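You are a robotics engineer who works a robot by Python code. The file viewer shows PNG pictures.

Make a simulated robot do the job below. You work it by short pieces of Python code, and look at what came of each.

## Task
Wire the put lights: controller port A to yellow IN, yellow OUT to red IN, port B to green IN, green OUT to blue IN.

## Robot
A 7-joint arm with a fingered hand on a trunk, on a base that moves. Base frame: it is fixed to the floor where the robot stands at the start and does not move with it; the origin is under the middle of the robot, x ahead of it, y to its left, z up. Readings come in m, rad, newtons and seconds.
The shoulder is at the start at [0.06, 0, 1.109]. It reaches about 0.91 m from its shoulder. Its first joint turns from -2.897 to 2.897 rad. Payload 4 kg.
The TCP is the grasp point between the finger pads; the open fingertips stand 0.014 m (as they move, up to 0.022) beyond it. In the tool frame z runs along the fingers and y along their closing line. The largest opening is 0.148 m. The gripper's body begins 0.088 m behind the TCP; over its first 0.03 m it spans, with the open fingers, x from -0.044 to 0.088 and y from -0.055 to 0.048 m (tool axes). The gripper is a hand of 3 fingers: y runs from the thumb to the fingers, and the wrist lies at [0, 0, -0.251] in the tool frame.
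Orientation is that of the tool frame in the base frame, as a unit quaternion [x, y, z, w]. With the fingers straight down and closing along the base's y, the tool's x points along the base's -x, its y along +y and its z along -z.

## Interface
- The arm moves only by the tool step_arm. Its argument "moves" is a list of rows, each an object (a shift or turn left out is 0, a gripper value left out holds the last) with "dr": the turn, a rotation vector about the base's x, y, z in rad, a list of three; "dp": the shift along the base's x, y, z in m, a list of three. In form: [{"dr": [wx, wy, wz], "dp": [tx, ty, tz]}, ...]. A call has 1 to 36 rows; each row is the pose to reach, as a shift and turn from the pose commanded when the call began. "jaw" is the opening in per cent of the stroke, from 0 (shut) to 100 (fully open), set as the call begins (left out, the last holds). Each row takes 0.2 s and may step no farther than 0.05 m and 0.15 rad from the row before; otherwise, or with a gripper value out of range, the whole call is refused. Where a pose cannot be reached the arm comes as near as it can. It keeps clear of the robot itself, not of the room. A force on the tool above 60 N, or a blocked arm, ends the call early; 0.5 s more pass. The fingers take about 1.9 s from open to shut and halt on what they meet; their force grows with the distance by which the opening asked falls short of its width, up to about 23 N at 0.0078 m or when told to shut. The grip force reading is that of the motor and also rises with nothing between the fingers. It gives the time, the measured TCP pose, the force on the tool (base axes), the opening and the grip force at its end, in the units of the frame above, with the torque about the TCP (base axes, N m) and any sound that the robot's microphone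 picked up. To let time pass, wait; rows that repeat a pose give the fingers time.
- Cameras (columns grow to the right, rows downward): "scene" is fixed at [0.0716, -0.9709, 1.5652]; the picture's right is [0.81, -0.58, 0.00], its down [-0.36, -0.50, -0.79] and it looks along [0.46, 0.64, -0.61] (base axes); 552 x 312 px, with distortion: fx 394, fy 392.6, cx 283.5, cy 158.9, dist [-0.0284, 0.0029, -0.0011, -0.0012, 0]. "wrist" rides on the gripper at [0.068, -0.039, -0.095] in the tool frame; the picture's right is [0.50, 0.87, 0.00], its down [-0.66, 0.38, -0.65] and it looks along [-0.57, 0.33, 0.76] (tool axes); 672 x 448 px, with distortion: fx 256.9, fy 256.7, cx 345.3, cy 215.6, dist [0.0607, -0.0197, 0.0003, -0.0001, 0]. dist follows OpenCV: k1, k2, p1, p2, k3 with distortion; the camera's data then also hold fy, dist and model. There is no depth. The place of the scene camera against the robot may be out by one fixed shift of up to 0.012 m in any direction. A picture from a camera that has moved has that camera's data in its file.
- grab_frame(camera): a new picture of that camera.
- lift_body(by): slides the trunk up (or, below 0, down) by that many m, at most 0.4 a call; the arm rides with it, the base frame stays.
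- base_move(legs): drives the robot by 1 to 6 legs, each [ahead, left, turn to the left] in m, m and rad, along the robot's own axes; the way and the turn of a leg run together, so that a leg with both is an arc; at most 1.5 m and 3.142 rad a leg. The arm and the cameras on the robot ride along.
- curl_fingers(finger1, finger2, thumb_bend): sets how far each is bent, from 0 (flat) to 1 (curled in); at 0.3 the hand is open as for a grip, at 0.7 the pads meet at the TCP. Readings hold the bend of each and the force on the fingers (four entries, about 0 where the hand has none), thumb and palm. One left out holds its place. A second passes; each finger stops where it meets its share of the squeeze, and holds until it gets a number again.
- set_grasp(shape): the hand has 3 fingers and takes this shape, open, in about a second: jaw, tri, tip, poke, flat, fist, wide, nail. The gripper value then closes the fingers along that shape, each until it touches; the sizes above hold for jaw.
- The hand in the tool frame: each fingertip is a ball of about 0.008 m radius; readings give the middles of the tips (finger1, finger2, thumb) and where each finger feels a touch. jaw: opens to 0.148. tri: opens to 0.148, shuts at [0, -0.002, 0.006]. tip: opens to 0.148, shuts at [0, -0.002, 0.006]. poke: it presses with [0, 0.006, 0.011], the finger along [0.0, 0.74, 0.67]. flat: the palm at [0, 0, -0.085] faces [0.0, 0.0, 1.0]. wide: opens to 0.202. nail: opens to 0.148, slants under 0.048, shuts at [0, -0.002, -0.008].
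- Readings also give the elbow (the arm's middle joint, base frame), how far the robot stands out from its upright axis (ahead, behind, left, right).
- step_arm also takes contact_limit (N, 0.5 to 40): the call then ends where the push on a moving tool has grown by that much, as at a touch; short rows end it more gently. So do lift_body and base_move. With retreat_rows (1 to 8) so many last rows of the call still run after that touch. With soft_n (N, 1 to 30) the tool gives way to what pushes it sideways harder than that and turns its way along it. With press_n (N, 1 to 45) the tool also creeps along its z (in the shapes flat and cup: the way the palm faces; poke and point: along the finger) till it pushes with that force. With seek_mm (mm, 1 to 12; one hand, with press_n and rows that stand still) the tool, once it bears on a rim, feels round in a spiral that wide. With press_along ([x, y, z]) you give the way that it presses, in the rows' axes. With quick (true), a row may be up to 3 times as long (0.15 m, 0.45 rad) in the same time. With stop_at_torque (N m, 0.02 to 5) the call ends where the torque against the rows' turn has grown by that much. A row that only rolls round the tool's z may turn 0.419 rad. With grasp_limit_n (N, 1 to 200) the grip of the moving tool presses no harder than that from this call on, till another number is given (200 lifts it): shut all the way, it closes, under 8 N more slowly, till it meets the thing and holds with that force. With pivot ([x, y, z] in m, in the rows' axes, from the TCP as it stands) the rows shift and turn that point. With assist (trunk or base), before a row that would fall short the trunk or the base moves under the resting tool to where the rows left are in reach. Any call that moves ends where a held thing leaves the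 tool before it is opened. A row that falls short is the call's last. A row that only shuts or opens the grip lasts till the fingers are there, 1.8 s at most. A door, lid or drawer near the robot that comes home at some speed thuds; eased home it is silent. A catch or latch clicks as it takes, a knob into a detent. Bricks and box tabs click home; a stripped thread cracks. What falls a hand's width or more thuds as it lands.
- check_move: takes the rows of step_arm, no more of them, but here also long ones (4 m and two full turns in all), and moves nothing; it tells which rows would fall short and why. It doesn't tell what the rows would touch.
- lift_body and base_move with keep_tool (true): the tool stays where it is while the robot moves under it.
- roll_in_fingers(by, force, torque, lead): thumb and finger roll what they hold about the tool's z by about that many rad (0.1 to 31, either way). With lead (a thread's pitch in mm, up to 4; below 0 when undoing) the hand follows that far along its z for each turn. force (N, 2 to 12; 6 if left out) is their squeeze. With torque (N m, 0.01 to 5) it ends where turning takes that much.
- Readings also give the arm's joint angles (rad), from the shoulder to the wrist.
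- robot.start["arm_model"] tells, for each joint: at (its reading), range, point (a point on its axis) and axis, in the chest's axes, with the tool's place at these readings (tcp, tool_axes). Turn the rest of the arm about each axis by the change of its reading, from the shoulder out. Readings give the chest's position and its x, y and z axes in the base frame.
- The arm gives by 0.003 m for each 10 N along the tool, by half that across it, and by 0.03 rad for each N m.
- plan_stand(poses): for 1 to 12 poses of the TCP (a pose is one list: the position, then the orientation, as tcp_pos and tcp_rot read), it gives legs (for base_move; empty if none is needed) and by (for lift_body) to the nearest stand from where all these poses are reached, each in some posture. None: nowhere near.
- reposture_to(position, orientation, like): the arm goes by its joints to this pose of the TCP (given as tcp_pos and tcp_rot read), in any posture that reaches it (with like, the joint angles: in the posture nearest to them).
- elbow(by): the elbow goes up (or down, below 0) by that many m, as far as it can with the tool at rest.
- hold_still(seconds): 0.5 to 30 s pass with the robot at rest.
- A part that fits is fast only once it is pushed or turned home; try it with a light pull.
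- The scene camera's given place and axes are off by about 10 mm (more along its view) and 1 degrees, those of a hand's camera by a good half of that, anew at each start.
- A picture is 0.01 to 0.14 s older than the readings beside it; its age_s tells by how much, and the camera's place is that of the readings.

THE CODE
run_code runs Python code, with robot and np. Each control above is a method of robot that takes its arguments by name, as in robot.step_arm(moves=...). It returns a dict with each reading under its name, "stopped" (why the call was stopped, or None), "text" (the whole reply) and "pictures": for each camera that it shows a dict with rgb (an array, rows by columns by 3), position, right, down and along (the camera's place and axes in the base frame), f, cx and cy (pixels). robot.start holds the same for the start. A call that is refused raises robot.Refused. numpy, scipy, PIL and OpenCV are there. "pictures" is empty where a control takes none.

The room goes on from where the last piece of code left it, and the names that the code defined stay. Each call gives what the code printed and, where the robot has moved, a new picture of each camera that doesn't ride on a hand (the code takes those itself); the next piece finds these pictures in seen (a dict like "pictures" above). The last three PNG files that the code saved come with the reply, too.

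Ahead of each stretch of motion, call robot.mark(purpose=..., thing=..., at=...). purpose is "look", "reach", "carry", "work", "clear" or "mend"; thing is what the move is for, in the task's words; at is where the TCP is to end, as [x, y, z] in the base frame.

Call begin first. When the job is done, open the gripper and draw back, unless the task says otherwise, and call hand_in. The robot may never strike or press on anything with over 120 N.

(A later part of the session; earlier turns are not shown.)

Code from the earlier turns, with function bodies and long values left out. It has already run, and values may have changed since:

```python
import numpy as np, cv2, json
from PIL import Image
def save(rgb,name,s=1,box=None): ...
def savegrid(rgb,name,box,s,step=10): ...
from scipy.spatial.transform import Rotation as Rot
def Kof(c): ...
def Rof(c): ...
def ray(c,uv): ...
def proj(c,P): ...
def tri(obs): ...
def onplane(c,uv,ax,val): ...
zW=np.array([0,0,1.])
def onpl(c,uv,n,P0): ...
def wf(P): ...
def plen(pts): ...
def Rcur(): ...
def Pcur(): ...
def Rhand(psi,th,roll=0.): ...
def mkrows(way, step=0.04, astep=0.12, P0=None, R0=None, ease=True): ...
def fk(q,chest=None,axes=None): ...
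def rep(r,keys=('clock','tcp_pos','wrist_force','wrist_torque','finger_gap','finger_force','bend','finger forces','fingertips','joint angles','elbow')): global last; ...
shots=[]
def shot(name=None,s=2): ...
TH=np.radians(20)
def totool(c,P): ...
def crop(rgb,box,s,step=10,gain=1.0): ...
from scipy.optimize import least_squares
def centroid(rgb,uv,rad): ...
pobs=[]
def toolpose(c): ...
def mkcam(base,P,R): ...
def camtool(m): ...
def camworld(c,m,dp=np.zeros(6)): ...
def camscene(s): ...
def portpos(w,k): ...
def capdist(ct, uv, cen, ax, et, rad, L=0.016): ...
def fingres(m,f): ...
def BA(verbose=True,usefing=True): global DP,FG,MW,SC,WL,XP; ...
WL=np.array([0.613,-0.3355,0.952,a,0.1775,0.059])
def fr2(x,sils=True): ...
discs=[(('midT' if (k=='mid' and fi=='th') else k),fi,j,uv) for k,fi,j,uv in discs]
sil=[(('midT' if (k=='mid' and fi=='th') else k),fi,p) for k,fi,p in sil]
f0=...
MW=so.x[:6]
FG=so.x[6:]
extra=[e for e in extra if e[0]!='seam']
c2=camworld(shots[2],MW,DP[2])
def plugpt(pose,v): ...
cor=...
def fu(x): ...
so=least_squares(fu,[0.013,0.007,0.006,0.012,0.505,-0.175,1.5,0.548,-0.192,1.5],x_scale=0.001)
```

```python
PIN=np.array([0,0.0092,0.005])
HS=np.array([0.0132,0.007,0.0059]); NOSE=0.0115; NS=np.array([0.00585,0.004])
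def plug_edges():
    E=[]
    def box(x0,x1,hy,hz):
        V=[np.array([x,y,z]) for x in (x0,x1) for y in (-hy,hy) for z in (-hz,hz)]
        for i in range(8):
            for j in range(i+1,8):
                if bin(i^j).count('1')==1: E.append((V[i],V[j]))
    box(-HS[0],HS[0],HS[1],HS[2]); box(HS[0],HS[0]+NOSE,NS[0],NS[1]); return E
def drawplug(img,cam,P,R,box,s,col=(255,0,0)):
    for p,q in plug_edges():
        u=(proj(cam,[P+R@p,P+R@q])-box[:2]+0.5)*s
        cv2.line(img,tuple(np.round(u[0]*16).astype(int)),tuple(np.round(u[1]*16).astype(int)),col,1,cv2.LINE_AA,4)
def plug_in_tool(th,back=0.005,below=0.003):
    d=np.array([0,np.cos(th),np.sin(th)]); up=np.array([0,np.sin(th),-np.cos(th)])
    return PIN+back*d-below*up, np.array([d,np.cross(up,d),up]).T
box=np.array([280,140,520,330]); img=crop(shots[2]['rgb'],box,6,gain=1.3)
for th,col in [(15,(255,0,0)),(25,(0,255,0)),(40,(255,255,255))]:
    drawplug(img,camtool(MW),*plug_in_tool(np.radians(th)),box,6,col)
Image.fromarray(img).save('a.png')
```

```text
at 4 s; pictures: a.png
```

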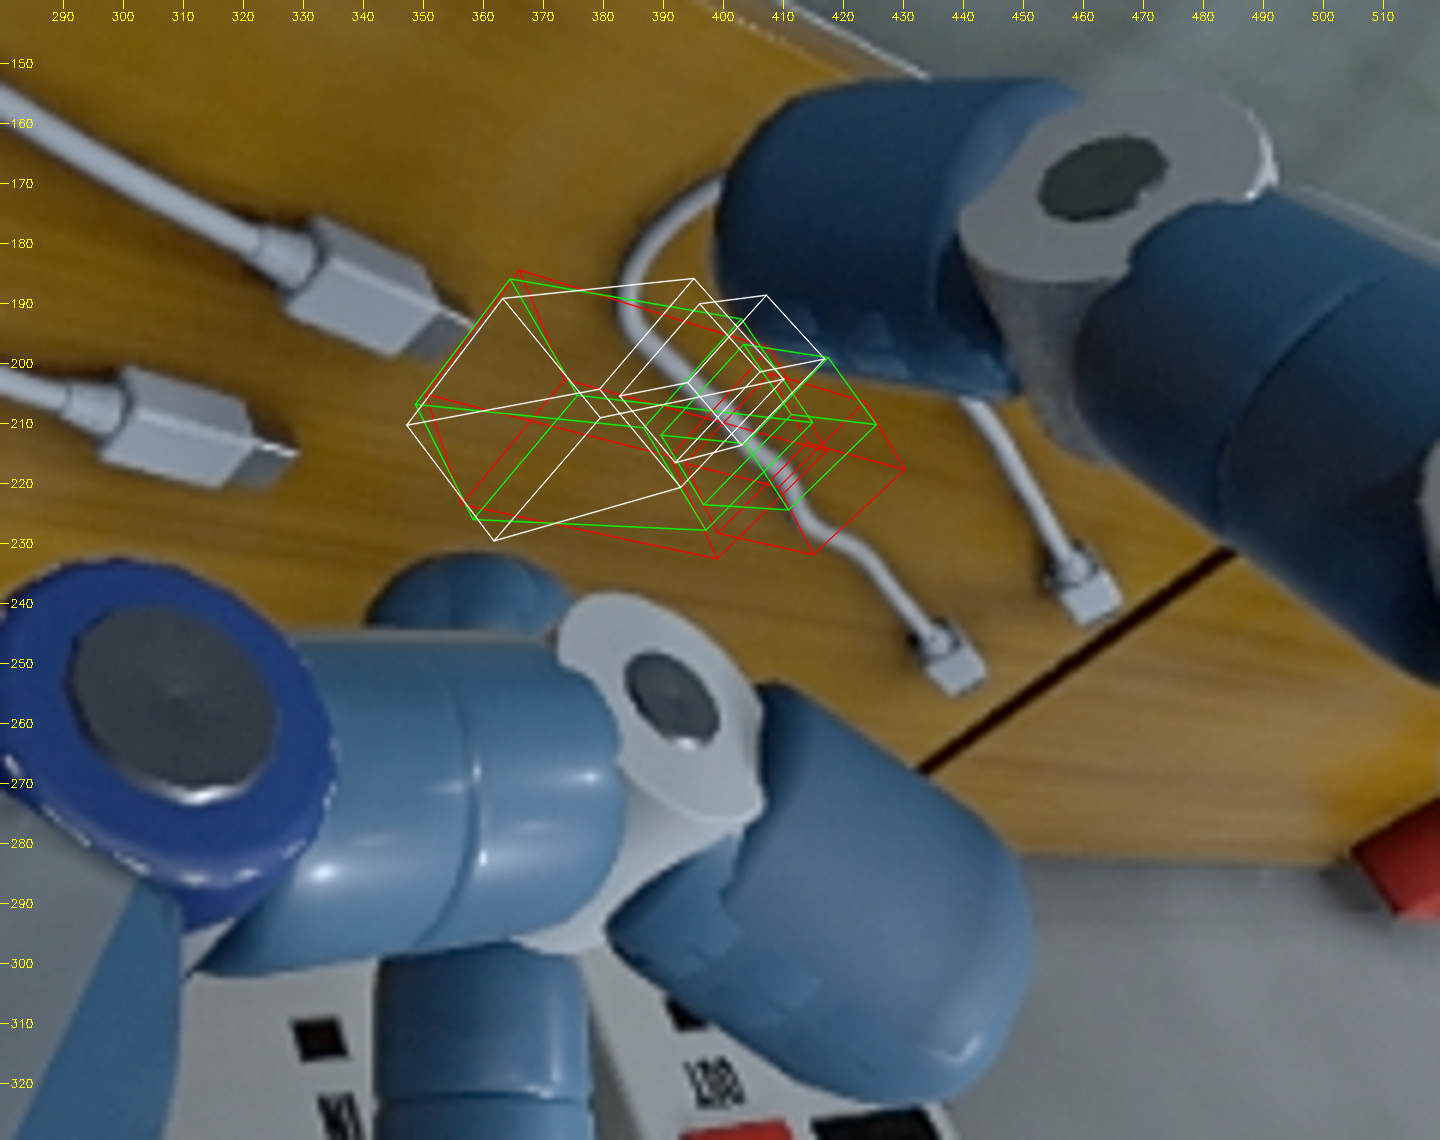

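```python
def now():
    c=robot.grab_frame(camera='wrist')['pictures']['wrist']; return toolpose(c)
def go(way,step=0.04,astep=0.12,ease=True,**kw):
    P0,R0=now(); rows=mkrows(way,step,astep,P0,R0,ease); 
    r=rep(robot.step_arm(moves=rows,**kw),keys=('clock','tcp_pos','wrist_force','wrist_torque','finger forces','fingertips','joint angles'))
    P,R=now(); print('  rows',len(rows),'off by mm',(P-way[-1][0])*1000,'deg',np.degrees(Rot.from_matrix(R@way[-1][1].T).as_rotvec()))
    return r
def grasp_pose(pose,th=TH,up=0.0,back=0.005):
    R=Rhand(pose[3],th); d=np.array([np.cos(pose[3]),np.sin(pose[3]),0])
    return pose[:3]-back*d+(0.003+up)*zW-R@PIN,R
pl=np.array([0.5432,-0.1957,0.871,1.3963])
Pg,Rg=grasp_pose(pl,up=0.03); print(Pg)
go([(Pg,Rg)])
c=shot('w.png')
cw=camworld(c,MW); u=proj(cw,pl[:3])[0]; box=np.array([u[0]-60,u[1]-45,u[0]+60,u[1]+45]).astype(int)
img=crop(c['rgb'],box,11,step=5,gain=1.3); drawplug(img,cw,pl[:3],Rot.from_rotvec([0,0,pl[3]]).as_matrix(),box,11); Image.fromarray(img).save('a.png')
```

```text
[ 0.5405 -0.2108  0.9056]
stopped: None
  clock 5.3
  tcp_pos [0.5412, -0.2137, 0.9049]
  wrist_force [-0.4, 0.6, 0.0]
  wrist_torque [-0.01, 0.02, 0.01]
  finger forces [0.0, 0.0, 0.0, 0.1, 0.1, 0.0]
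  fingertips [[0.0246, 0.0125, 0.0058], [-0.023, 0.0122, 0.0058], [-0.0004, 0.0277, -0.0406]]
  joint angles [-2.044, -1.059, -2.203, 1.384, -0.499, 1.127, -1.597]
  > joints allow a turn about the tool's z of: [4.712, -1.571]
  wrist(wall frame) [-0.0888 -0.0001  1.1427] elbow [-0.3937  0.0114  1.2561]
  rows 4 off by mm [ 0.0837 -1.4273  1.4988] deg [ 0.0808  0.3494 -0.2257]
shot 3
at 5 s; pictures: scene, w.png, a.png
```

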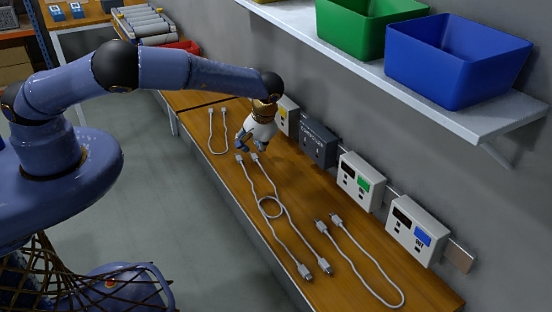

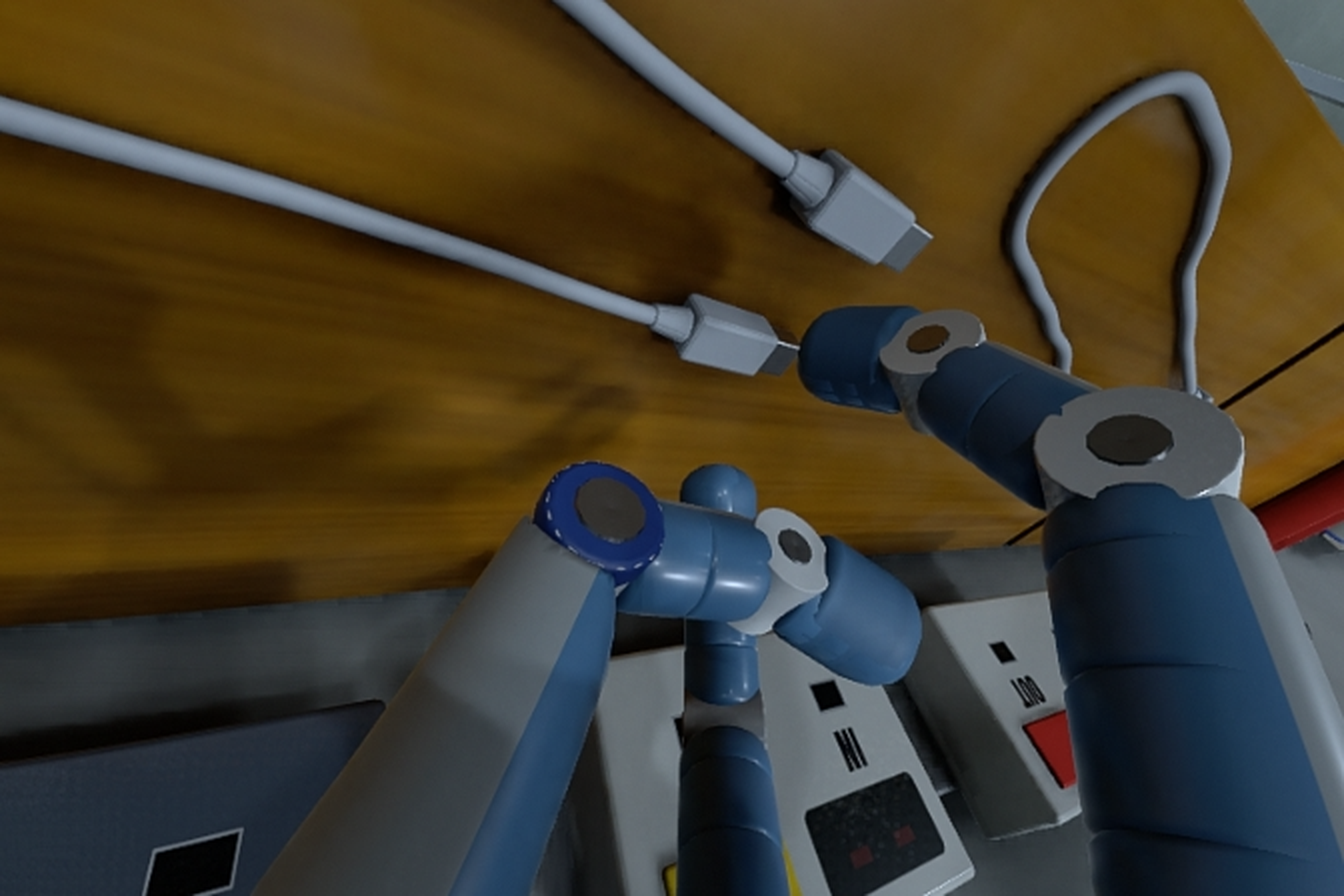

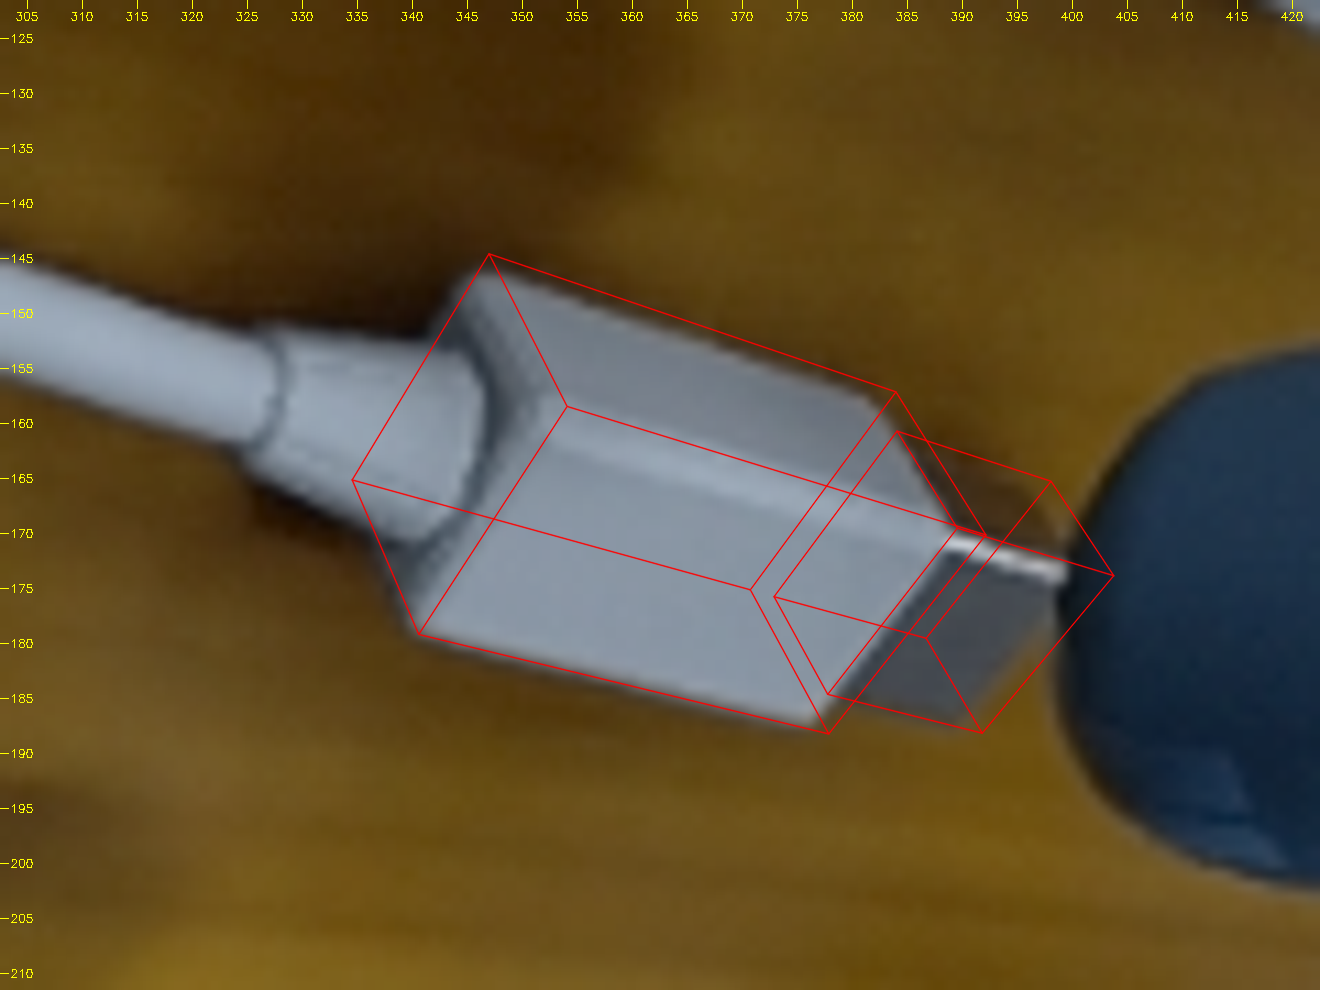

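```python
pl=np.array([0.5431,-0.1964,0.871,1.3963])
P0,R0=now(); Pg,Rg=grasp_pose(pl,up=0.005)
dr=Rot.from_matrix(Rg@R0.T).as_rotvec()
rows=[{'dp':((Pg-P0)*f).tolist(),'dr':(dr*f).tolist()} for f in (0.4,0.75,1.0)]+[{'dp':(Pg-P0-zW*0.001*k).tolist(),'dr':dr.tolist()} for k in range(1,11)]
r=rep(robot.step_arm(moves=rows,contact_limit=2.0))
P,R=now(); print(P,(P-grasp_pose(pl)[0])*1000)
c=shot('w.png')
def showplug(c,P,R,name='a.png',cam=None,s=10):
    cw=camworld(c,MW) if cam is None else cam; u=proj(cw,P)[0]; box=np.array([u[0]-65,u[1]-50,u[0]+75,u[1]+50]).astype(int)
    img=crop(c['rgb'],box,s,step=5,gain=1.3); drawplug(img,cw,P,R,box,s); Image.fromarray(img).save(name)
Rz=lambda y:Rot.from_rotvec([0,0,y]).as_matrix()
showplug(c,pl[:3],Rz(pl[3]))
```

```text
stopped: stopped in row 13: the force on the tool changed by as much as was asked; the commanded pose now lies on the row's line, as far along as the tool got
  clock 8.8
  tcp_pos [0.5407, -0.2111, 0.8716]
  wrist_force [0.6, -0.5, 0.6]
  wrist_torque [0.02, 0.01, -0.02]
  finger_gap 0.0368
  finger_force 0.4
  bend [0.6, 0.6, 1.0]
  finger forces [1.0, 0.1, 0.0, 0.0, 0.0, 0.1]
  fingertips [[0.023, 0.0129, 0.0057], [-0.023, 0.0122, 0.0058], [-0.0002, 0.0284, -0.038]]
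  joint angles [-2.04, -1.114, -2.22, 1.412, -0.538, 1.052, -1.597]
  elbow [0.2297, -0.2686, 1.2386]
  > touch: [[0.0261, 0.0089, 0.0137], -, -]
  > joints allow a turn about the tool's z of: [4.712, -1.571]
  > stopped in row 13: the force on the tool changed by as much as was asked; the commanded pose now lies on the row's line, as far along as the tool got
  wrist(wall frame) [-0.0931  0.0003  1.1068] elbow [-0.3907  0.0037  1.2385]
[ 0.5407 -0.2097  0.8716] [ 0.2355  1.7958 -3.9106]
shot 4
at 9 s; pictures: scene, w.png, a.png
```

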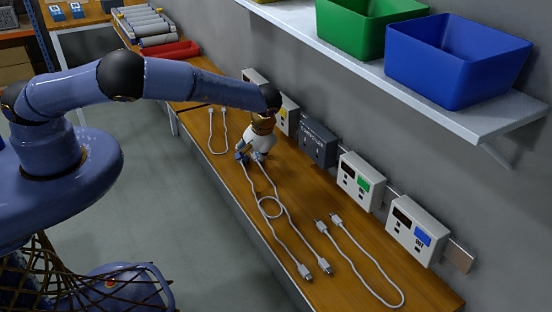

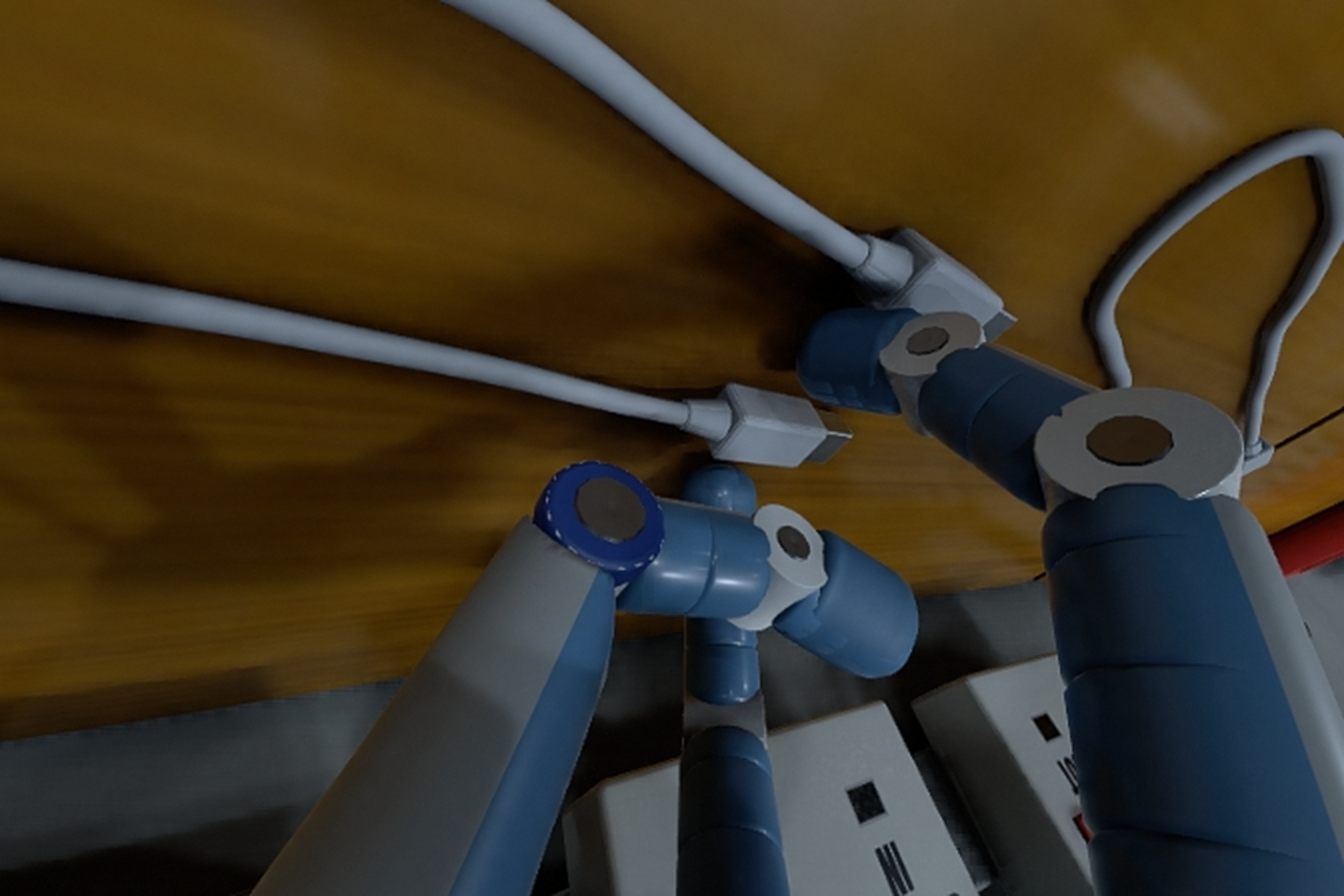

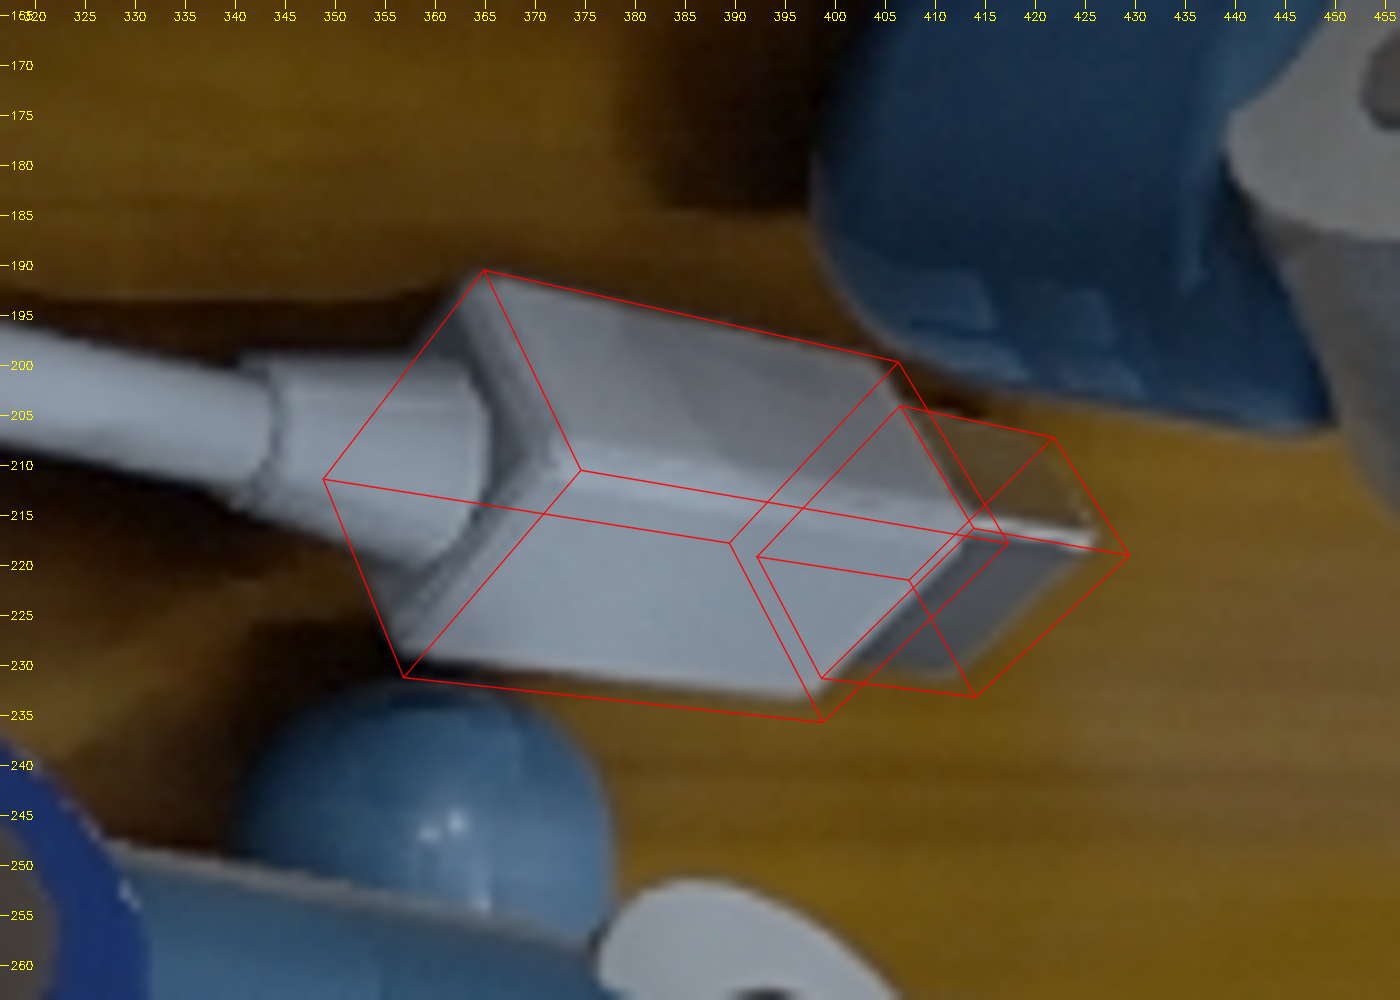

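```python
def addports(i,keys,rad=None,sg=0.4,show=False):
    cw=camworld(shots[i],MW); tt=np.array([np.sin(WL[3]),np.cos(WL[3]),0])
    for k in keys:
        Pp=portpos(WL,k); u=proj(cw,Pp)[0]; cs=proj(cw,[Pp+tt*0.007*s1+zW*0.005*s2 for s1 in(-1,1) for s2 in (-1,1)])
        rd=int(np.abs(cs-u).max()+4); uv=np.array(centroid(shots[i]['rgb'],u,rd))
        cs6=proj(cw,[Pp+tt*0.0063*s1+zW*0.0044*s2 for s1,s2 in((-1,-1),(1,-1),(1,1),(-1,1))]).astype(np.float32); M=cv2.moments(cs6-u.astype(np.float32)); uv=uv-np.array([M['m10'],M['m01']])/M['m00']
        pobs[:]=[o for o in pobs if not(o[0]==i and o[1]==k)]+[(i,k,tuple(uv),sg)]; print(i,k,'pred',u,'diff',uv-u)
addports(3,['yIN','rOUT']); addports(4,['yIN','rOUT'])
extra+=[('b_tRF',2,(315.7,221.6),0.5),('b_tRF',3,(376.5,188),0.6),('b_tRF',4,(397.3,233.8),0.6),('b_tRR',2,(295.8,216.3),0.5),('b_tRR',3,(339.8,179.3),0.6),('b_tRR',4,(355.5,229.2),0.6),
 ('b_bLR',2,(300.5,199.8),0.5),('b_bLR',3,(346,145.3),0.6),('b_bLR',4,(364.3,190.5),0.6),('b_bLF',2,(320.3,206),0.5),('b_bLF',3,(382.5,157.8),0.6),('b_bLF',4,(404.5,199.8),0.6),
 ('b_nR',2,(323.3,221.8),0.5),('b_nR',3,(389.3,188),0.6),('b_nR',4,(411.3,231.7),0.6),('b_nL',2,(329.6,215),0.5),('b_nL',4,(426.7,217.3),0.6)]
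so=BA()
for k,v in XP.items():
    if k[0]=='b': print(k,(Rz(pl[3]).T@(v-pl[:3]))*1000)
```

```text
3 yIN pred [413.5205 346.5633] diff [-0.2948  0.5291]
3 rOUT pred [500.5878 325.2317] diff [0.2703 0.4515]
4 yIN pred [433.1415 400.1813] diff [-0.5398  0.1451]
4 rOUT pred [523.1081 362.8891] diff [-0.2205  0.2161]
cost 25.068124170590792 231
mount [-0.0071 -0.0028  0.0091 -0.0007 -0.0111  0.0051] [0.0004 0.0003 0.0006 0.0012 0.0018 0.0016]
scene [ 0.0007 -0.0109 -0.0008 -0.0048 -0.0143 -0.002 ] [0.0075 0.0032 0.0068 0.0034 0.0105 0.0036]
wall [ 0.6343 -0.3387  0.944   0.0925  0.1798  0.0599] [0.0011 0.0005 0.0006 0.0027 0.0006 0.0003]
fing [ 0.0214  0.035   0.0063  0.0084  0.0084 -0.0029  0.0098  0.0099  0.0099 -0.2221 -0.3755  0.     -0.0003  0.787   0.3204 -0.0002  0.0001  0.4156  0.5595
  0.0006  0.0004  1.9238  1.1349 -0.0003  0.0002]
0 [ 0.0751  0.2558  0.0608  0.9822 -0.6883  2.4073]
1 [-0.0668 -0.1634 -0.0562  0.0629  0.1738 -0.7689]
2 [-0.0912 -0.2776 -0.082  -0.3867  0.1294 -0.5537]
3 [ 0.1659  0.1063 -0.0526 -0.5094  0.2996  0.1198]
4 [-0.081   0.0847  0.1321  0.1143 -0.1847  0.0488]
b_bLF [15.7857  4.865  -8.4874]
b_bLR [-11.1941   5.2969  -8.1216]
b_nL [28.1299  3.4312  0.3938]
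b_nR [26.9176 -8.2411  1.1304]
b_tRF [16.1743 -9.339   2.8198]
b_tRR [-10.0303 -10.1042   2.0358]
at 9 s; pictures: none, as the robot has not moved
```

```python
ZB=0.8622
pl=np.r_[pl[:3]+Rz(pl[3])@np.array([0.0027,-0.0023,-0.003]),pl[3]]
r=rep(robot.curl_fingers(finger1=0.7,finger2=0.7))
c=shot('w.png'); showplug(c,pl[:3],Rz(pl[3]))
```

```text
stopped: None
  clock 10.1
  tcp_pos [0.5418, -0.2098, 0.8767]
  wrist_force [3.9, 0.6, 11.7]
  wrist_torque [0.13, -0.29, -0.05]
  finger_gap 0.0368
  finger_force 6.3
  bend [0.64, 0.63, 1.0]
  finger forces [0.1, 12.0, 0.0, 0.1, 0.0, 0.0]
  fingertips [[0.0169, 0.0099, 0.0067], [-0.0159, 0.0085, 0.0099], [-0.0002, 0.0284, -0.038]]
  joint angles [-2.033, -1.108, -2.213, 1.415, -0.532, 1.047, -1.6]
  elbow [0.2234, -0.2645, 1.238]
  > mean force: [1.9, -0.14, 6.68]
  > touch: [-, [-0.0179, 0.0058, 0.0197], -]
  wrist(wall frame) [-0.0946 -0.0004  1.1112] elbow [-0.3932  0.0036  1.2409]
shot 5
at 10 s; pictures: scene, w.png, a.png
```

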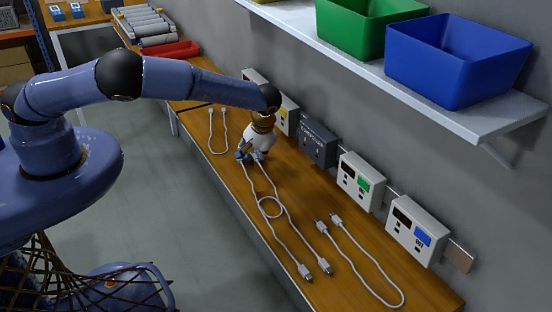

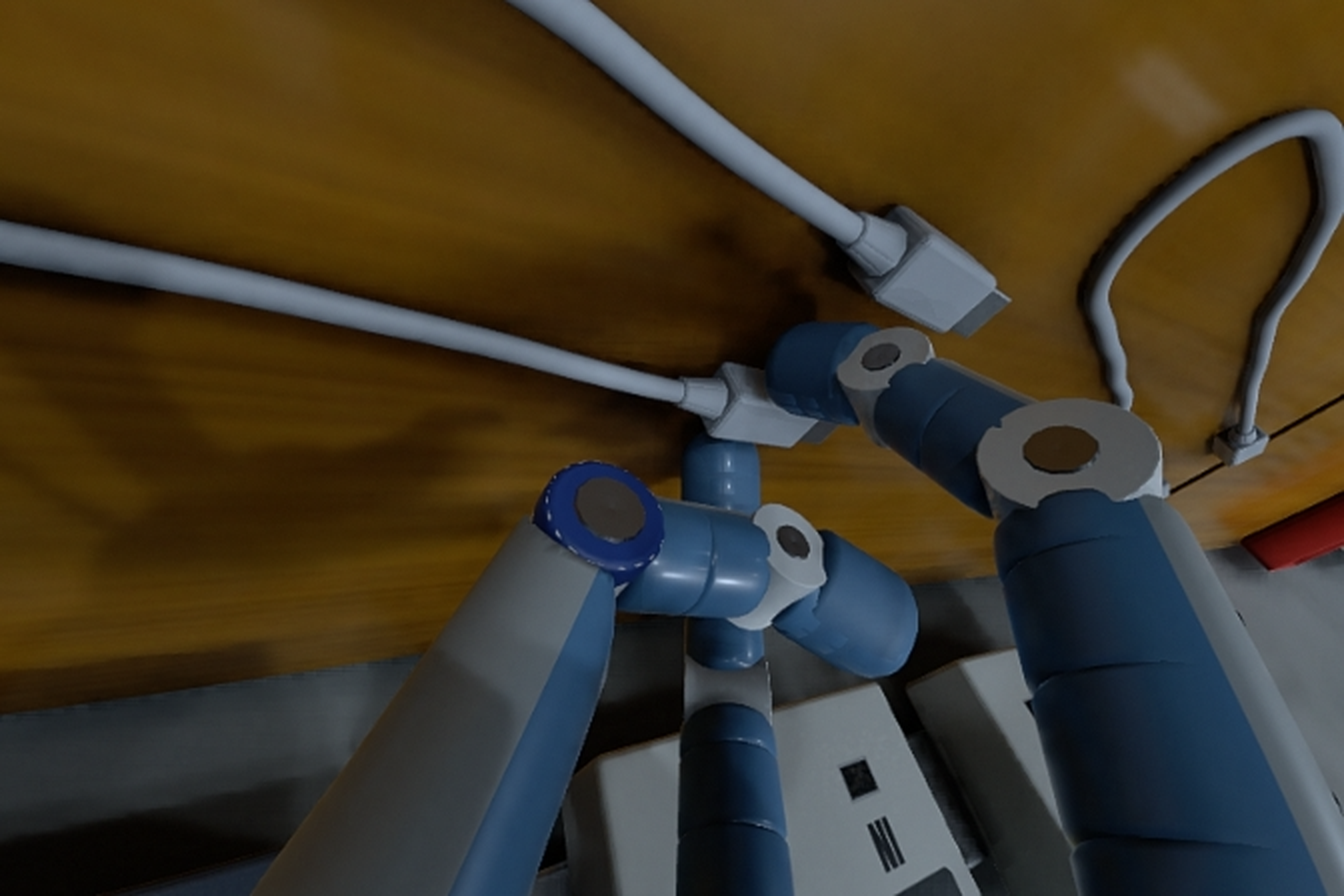

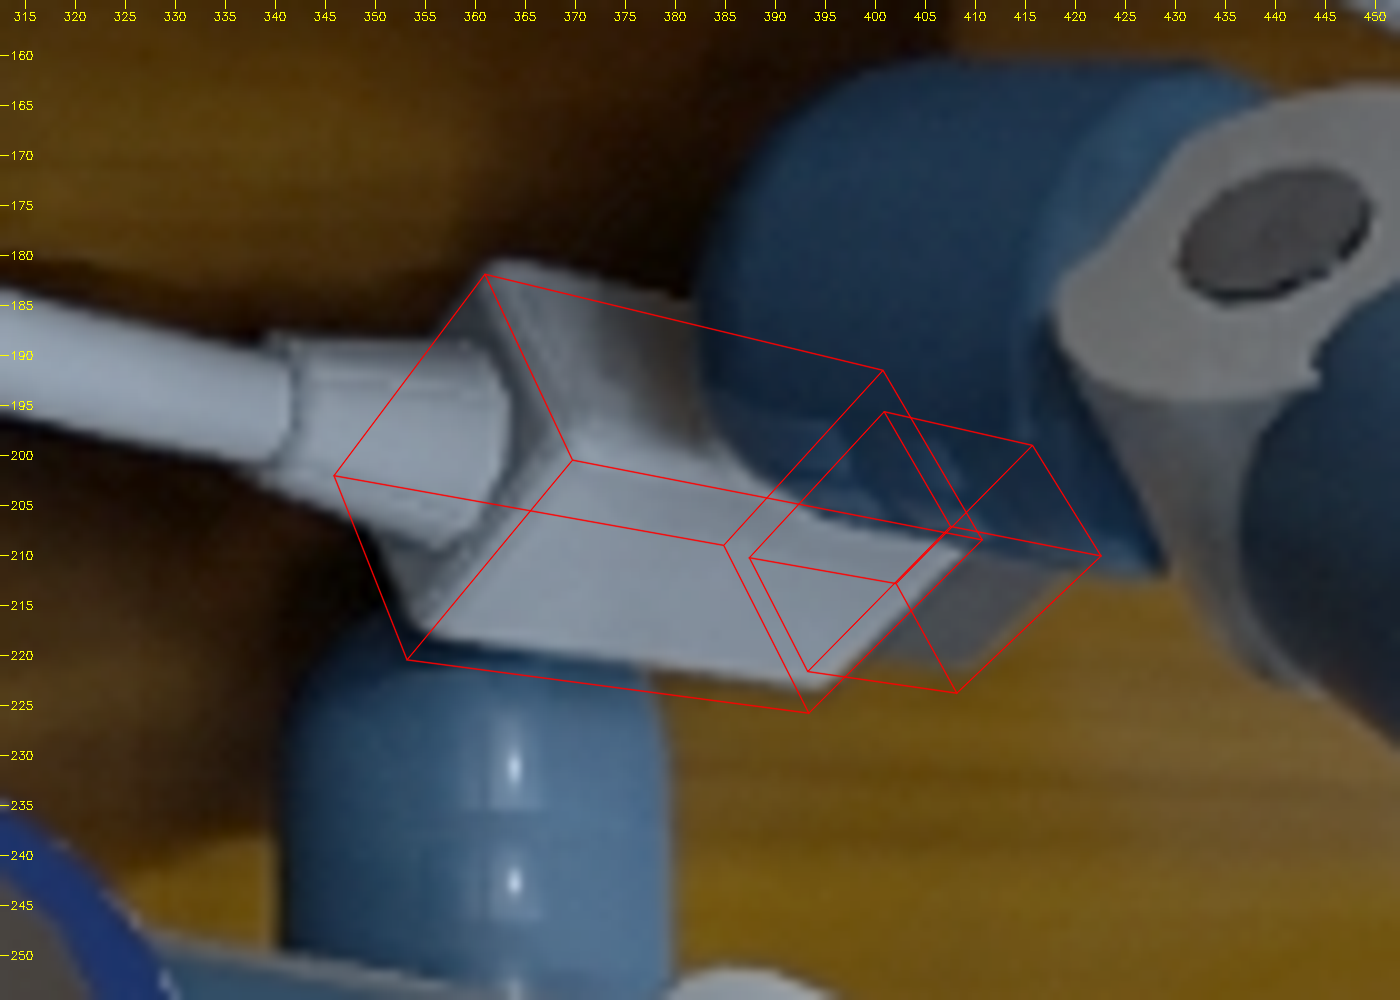

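```python
robot.mark(purpose='mend',thing='first plug of the cable for port A to yellow IN',at=[0.542,-0.211,0.874])
K=('tcp_pos','wrist_force','bend','finger forces','fingertips','finger_force')
r=rep(robot.curl_fingers(finger1=0.61,finger2=0.61),K); print(now()[0])
r=rep(robot.step_arm(moves=[{'dp':[0.001,-0.0005,0.0022]}]),K); print(now()[0])
c=shot(); showplug(c,pl[:3],Rz(pl[3]))
```

```text
stopped: None
  tcp_pos [0.5421, -0.2095, 0.8757]
  wrist_force [1.4, 0.8, 11.3]
  bend [0.61, 0.62, 0.99]
  finger forces [0.0, 11.3, 0.0, 0.0, 0.1, 0.0]
  fingertips [[0.0212, 0.0117, 0.0062], [-0.0156, 0.01, 0.0099], [-0.0002, 0.0284, -0.038]]
  finger_force 5.6
  > mean force: [1.49, -0.04, 9.49]
  > touch: [-, [-0.0187, 0.0064, 0.0185], -]
  wrist(wall frame) [-0.0943  0.0002  1.1114] elbow [-0.3929  0.0038  1.2409]
[ 0.5415 -0.2112  0.8755]
stopped: None
  tcp_pos [0.5398, -0.2109, 0.8733]
  wrist_force [-1.0, -0.2, 2.1]
  bend [0.61, 0.61, 0.99]
  finger forces [0.0, 2.4, 0.0, 0.0, 0.0, 0.0]
  fingertips [[0.0212, 0.0117, 0.0062], [-0.0202, 0.0105, 0.009], [-0.0002, 0.0284, -0.038]]
  finger_force 0.9
  > touch: [-, [-0.0214, 0.0068, 0.0182], -]
  > joints allow a turn about the tool's z of: [4.712, -1.571]
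  wrist(wall frame) [-0.0937  0.0008  1.1103] elbow [-0.3921  0.0039  1.2405]
[ 0.5413 -0.2102  0.8758]
shot 6
at 12 s; pictures: scene, a.png
```

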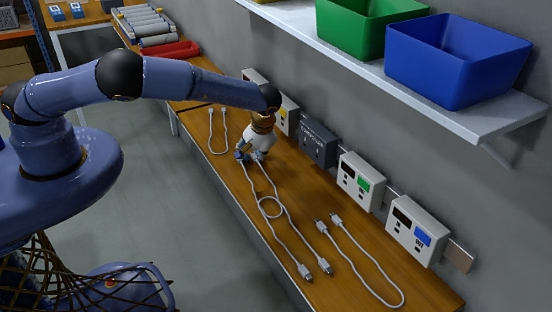

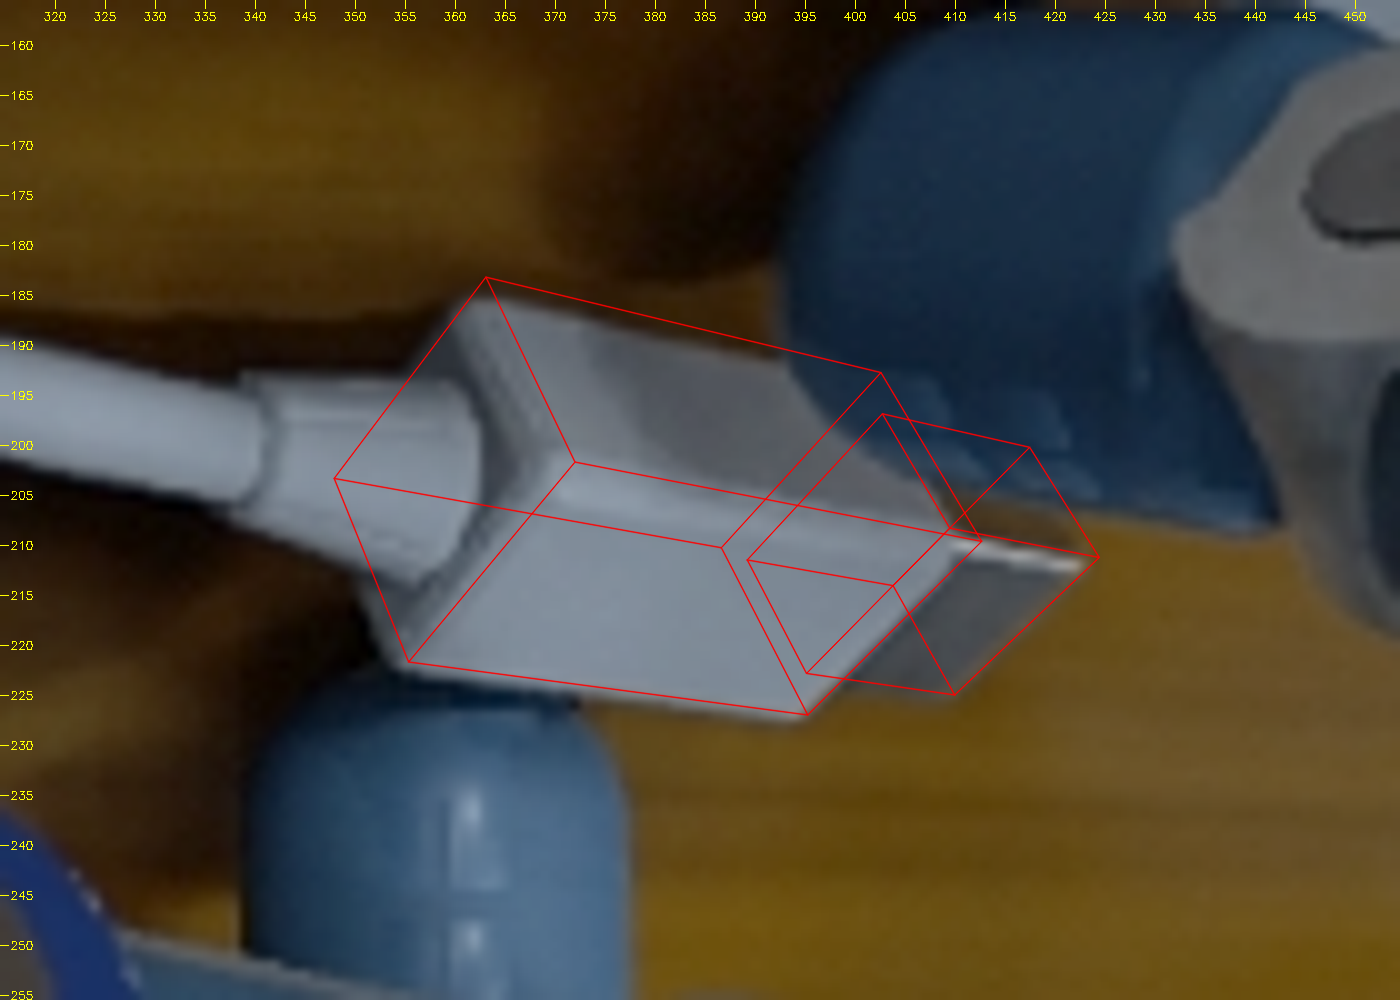

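```python
Image.fromarray(np.hstack([crop(shots[i]['rgb'],(325,205,395,448),4,gain=1.5) for i in (1,4,5,6)])).save('a.png')
print(r['text'])
```

```text
clock: 12.0
tcp_pos: [0.5398, -0.2109, 0.8733]
tcp_rot: [0.087, 0.98, 0.175, 0.022]
wrist_force: [-1.0, -0.2, 2.1]
wrist_torque: [0.04, -0.07, 0.02]
finger_gap: 0.0369
finger_force: 0.9
shape: fingers
bend: [0.61, 0.61, 0.99]
finger forces: [0.0, 2.4, 0.0, 0.0, 0.0, 0.0]
fingertips: [[0.0212, 0.0117, 0.0062], [-0.0202, 0.0105, 0.009], [-0.0002, 0.0284, -0.038]]
touch: [-, [-0.0214, 0.0068, 0.0182], -]
joint angles: [-2.037, -1.108, -2.215, 1.415, -0.534, 1.052, -1.597]
elbow: [0.2245, -0.2656, 1.2395]
joints allow a turn about the tool's z of: [4.712, -1.571]
trunk travel left (down, up): [-0.544, 0.046]
robot x, y, heading: [0.0001, -0.0019, -0.001]
stands out: [0.598, 0.285, 0.308, 0.361]
chest position: [-0.0004, -0.0004, 1.1096]
chest axes: [[1.0, 0.0, 0.0002], [0.0, 1.0, 0.0], [-0.0002, 0.0, 1.0]]
at 12 s; pictures: a.png
```

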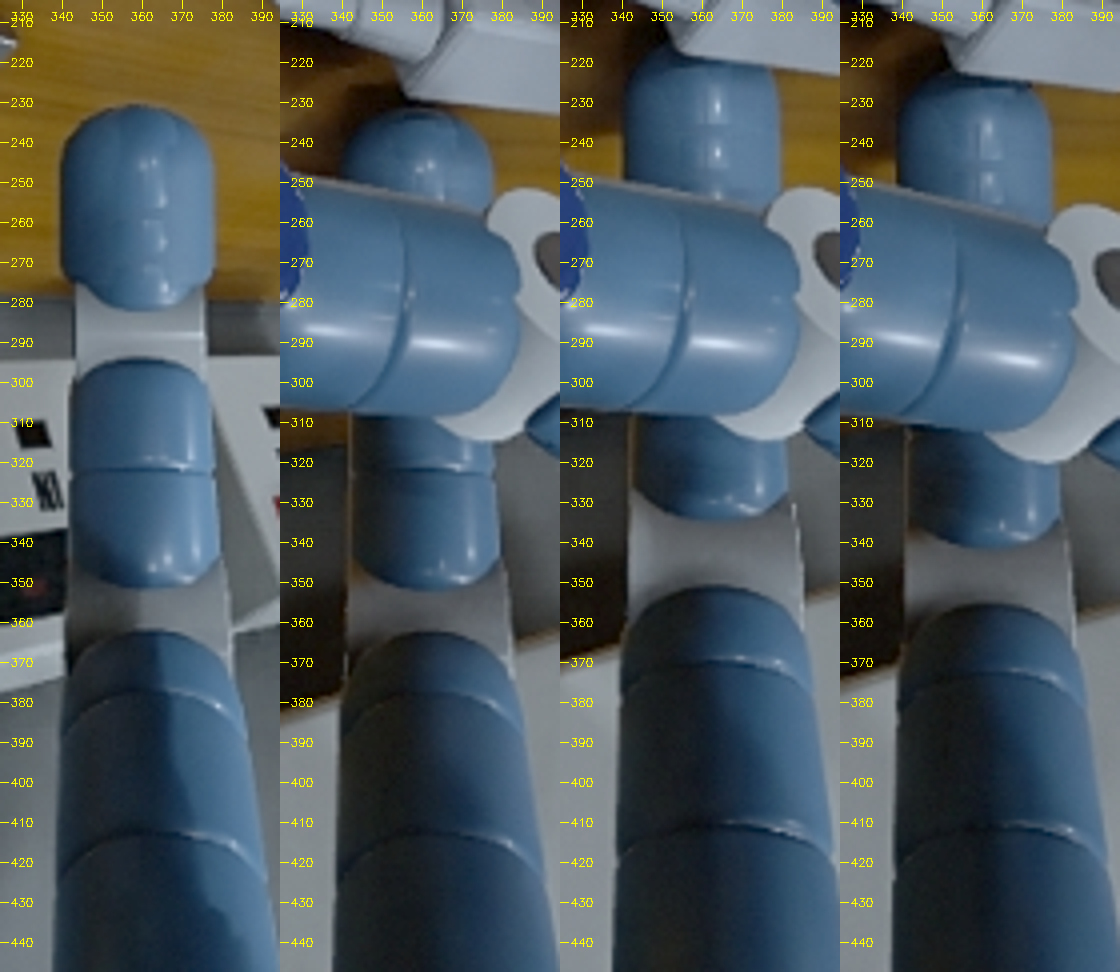

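```python
r=rep(robot.curl_fingers(finger2=0.585),K); print(now()[0])
c=shot()
Image.fromarray(np.hstack([crop(shots[i]['rgb'],(325,205,395,448),4,gain=1.5) for i in (1,4,6,7)])).save('b.png')
```

```text
stopped: None
  tcp_pos [0.5406, -0.2107, 0.8736]
  wrist_force [-0.1, -0.2, 0.0]
  bend [0.61, 0.58, 1.0]
  finger forces [0.0, 0.1, 0.1, 0.0, 0.0, 0.1]
  fingertips [[0.0212, 0.0117, 0.0062], [-0.0256, 0.0154, 0.0062], [-0.0002, 0.0284, -0.038]]
  finger_force 0.1
  > mean force: [-0.13, -0.02, 0.57]
  wrist(wall frame) [-0.0928  0.0008  1.1091] elbow [-0.3909  0.0041  1.2398]
[ 0.541  -0.2105  0.8746]
shot 7
at 13 s; pictures: scene, b.png
```

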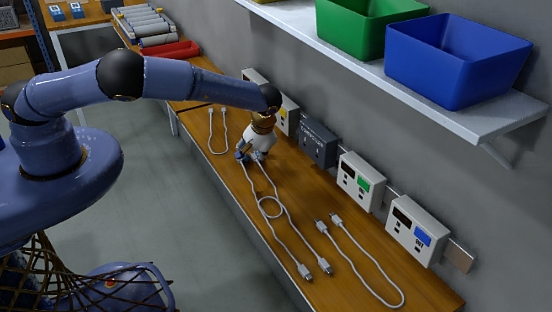

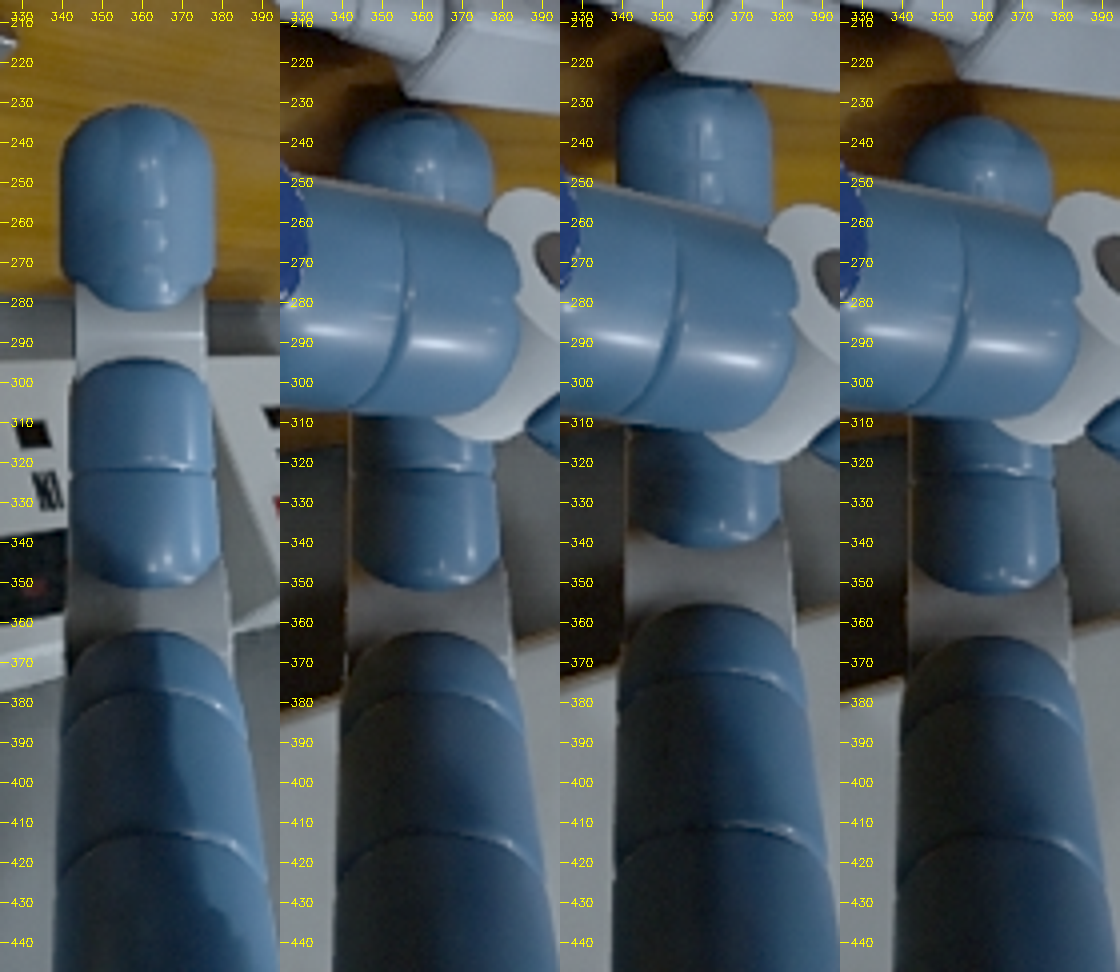

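```python
r=rep(robot.curl_fingers(finger1=0.62,finger2=0.62),K); print(now()[0])
c=shot()
Image.fromarray(np.hstack([crop(shots[i]['rgb'],(325,205,395,448),4,gain=1.5) for i in (1,6,7,8)])).save('b.png')
showplug(c,pl[:3],Rz(pl[3]))
```

```text
stopped: None
  tcp_pos [0.5406, -0.2107, 0.8735]
  wrist_force [0.8, 1.1, -0.6]
  bend [0.62, 0.62, 0.99]
  finger forces [0.1, 0.0, 0.0, 0.0, 0.0, 0.0]
  fingertips [[0.0202, 0.0113, 0.0064], [-0.02, 0.0112, 0.0063], [-0.0002, 0.0284, -0.038]]
  finger_force 0.1
  > mean force: [-0.06, -0.12, 0.12]
  wrist(wall frame) [-0.0928  0.0008  1.1091] elbow [-0.3909  0.0041  1.2398]
[ 0.541  -0.2105  0.8746]
shot 8
at 14 s; pictures: scene, b.png, a.png
```

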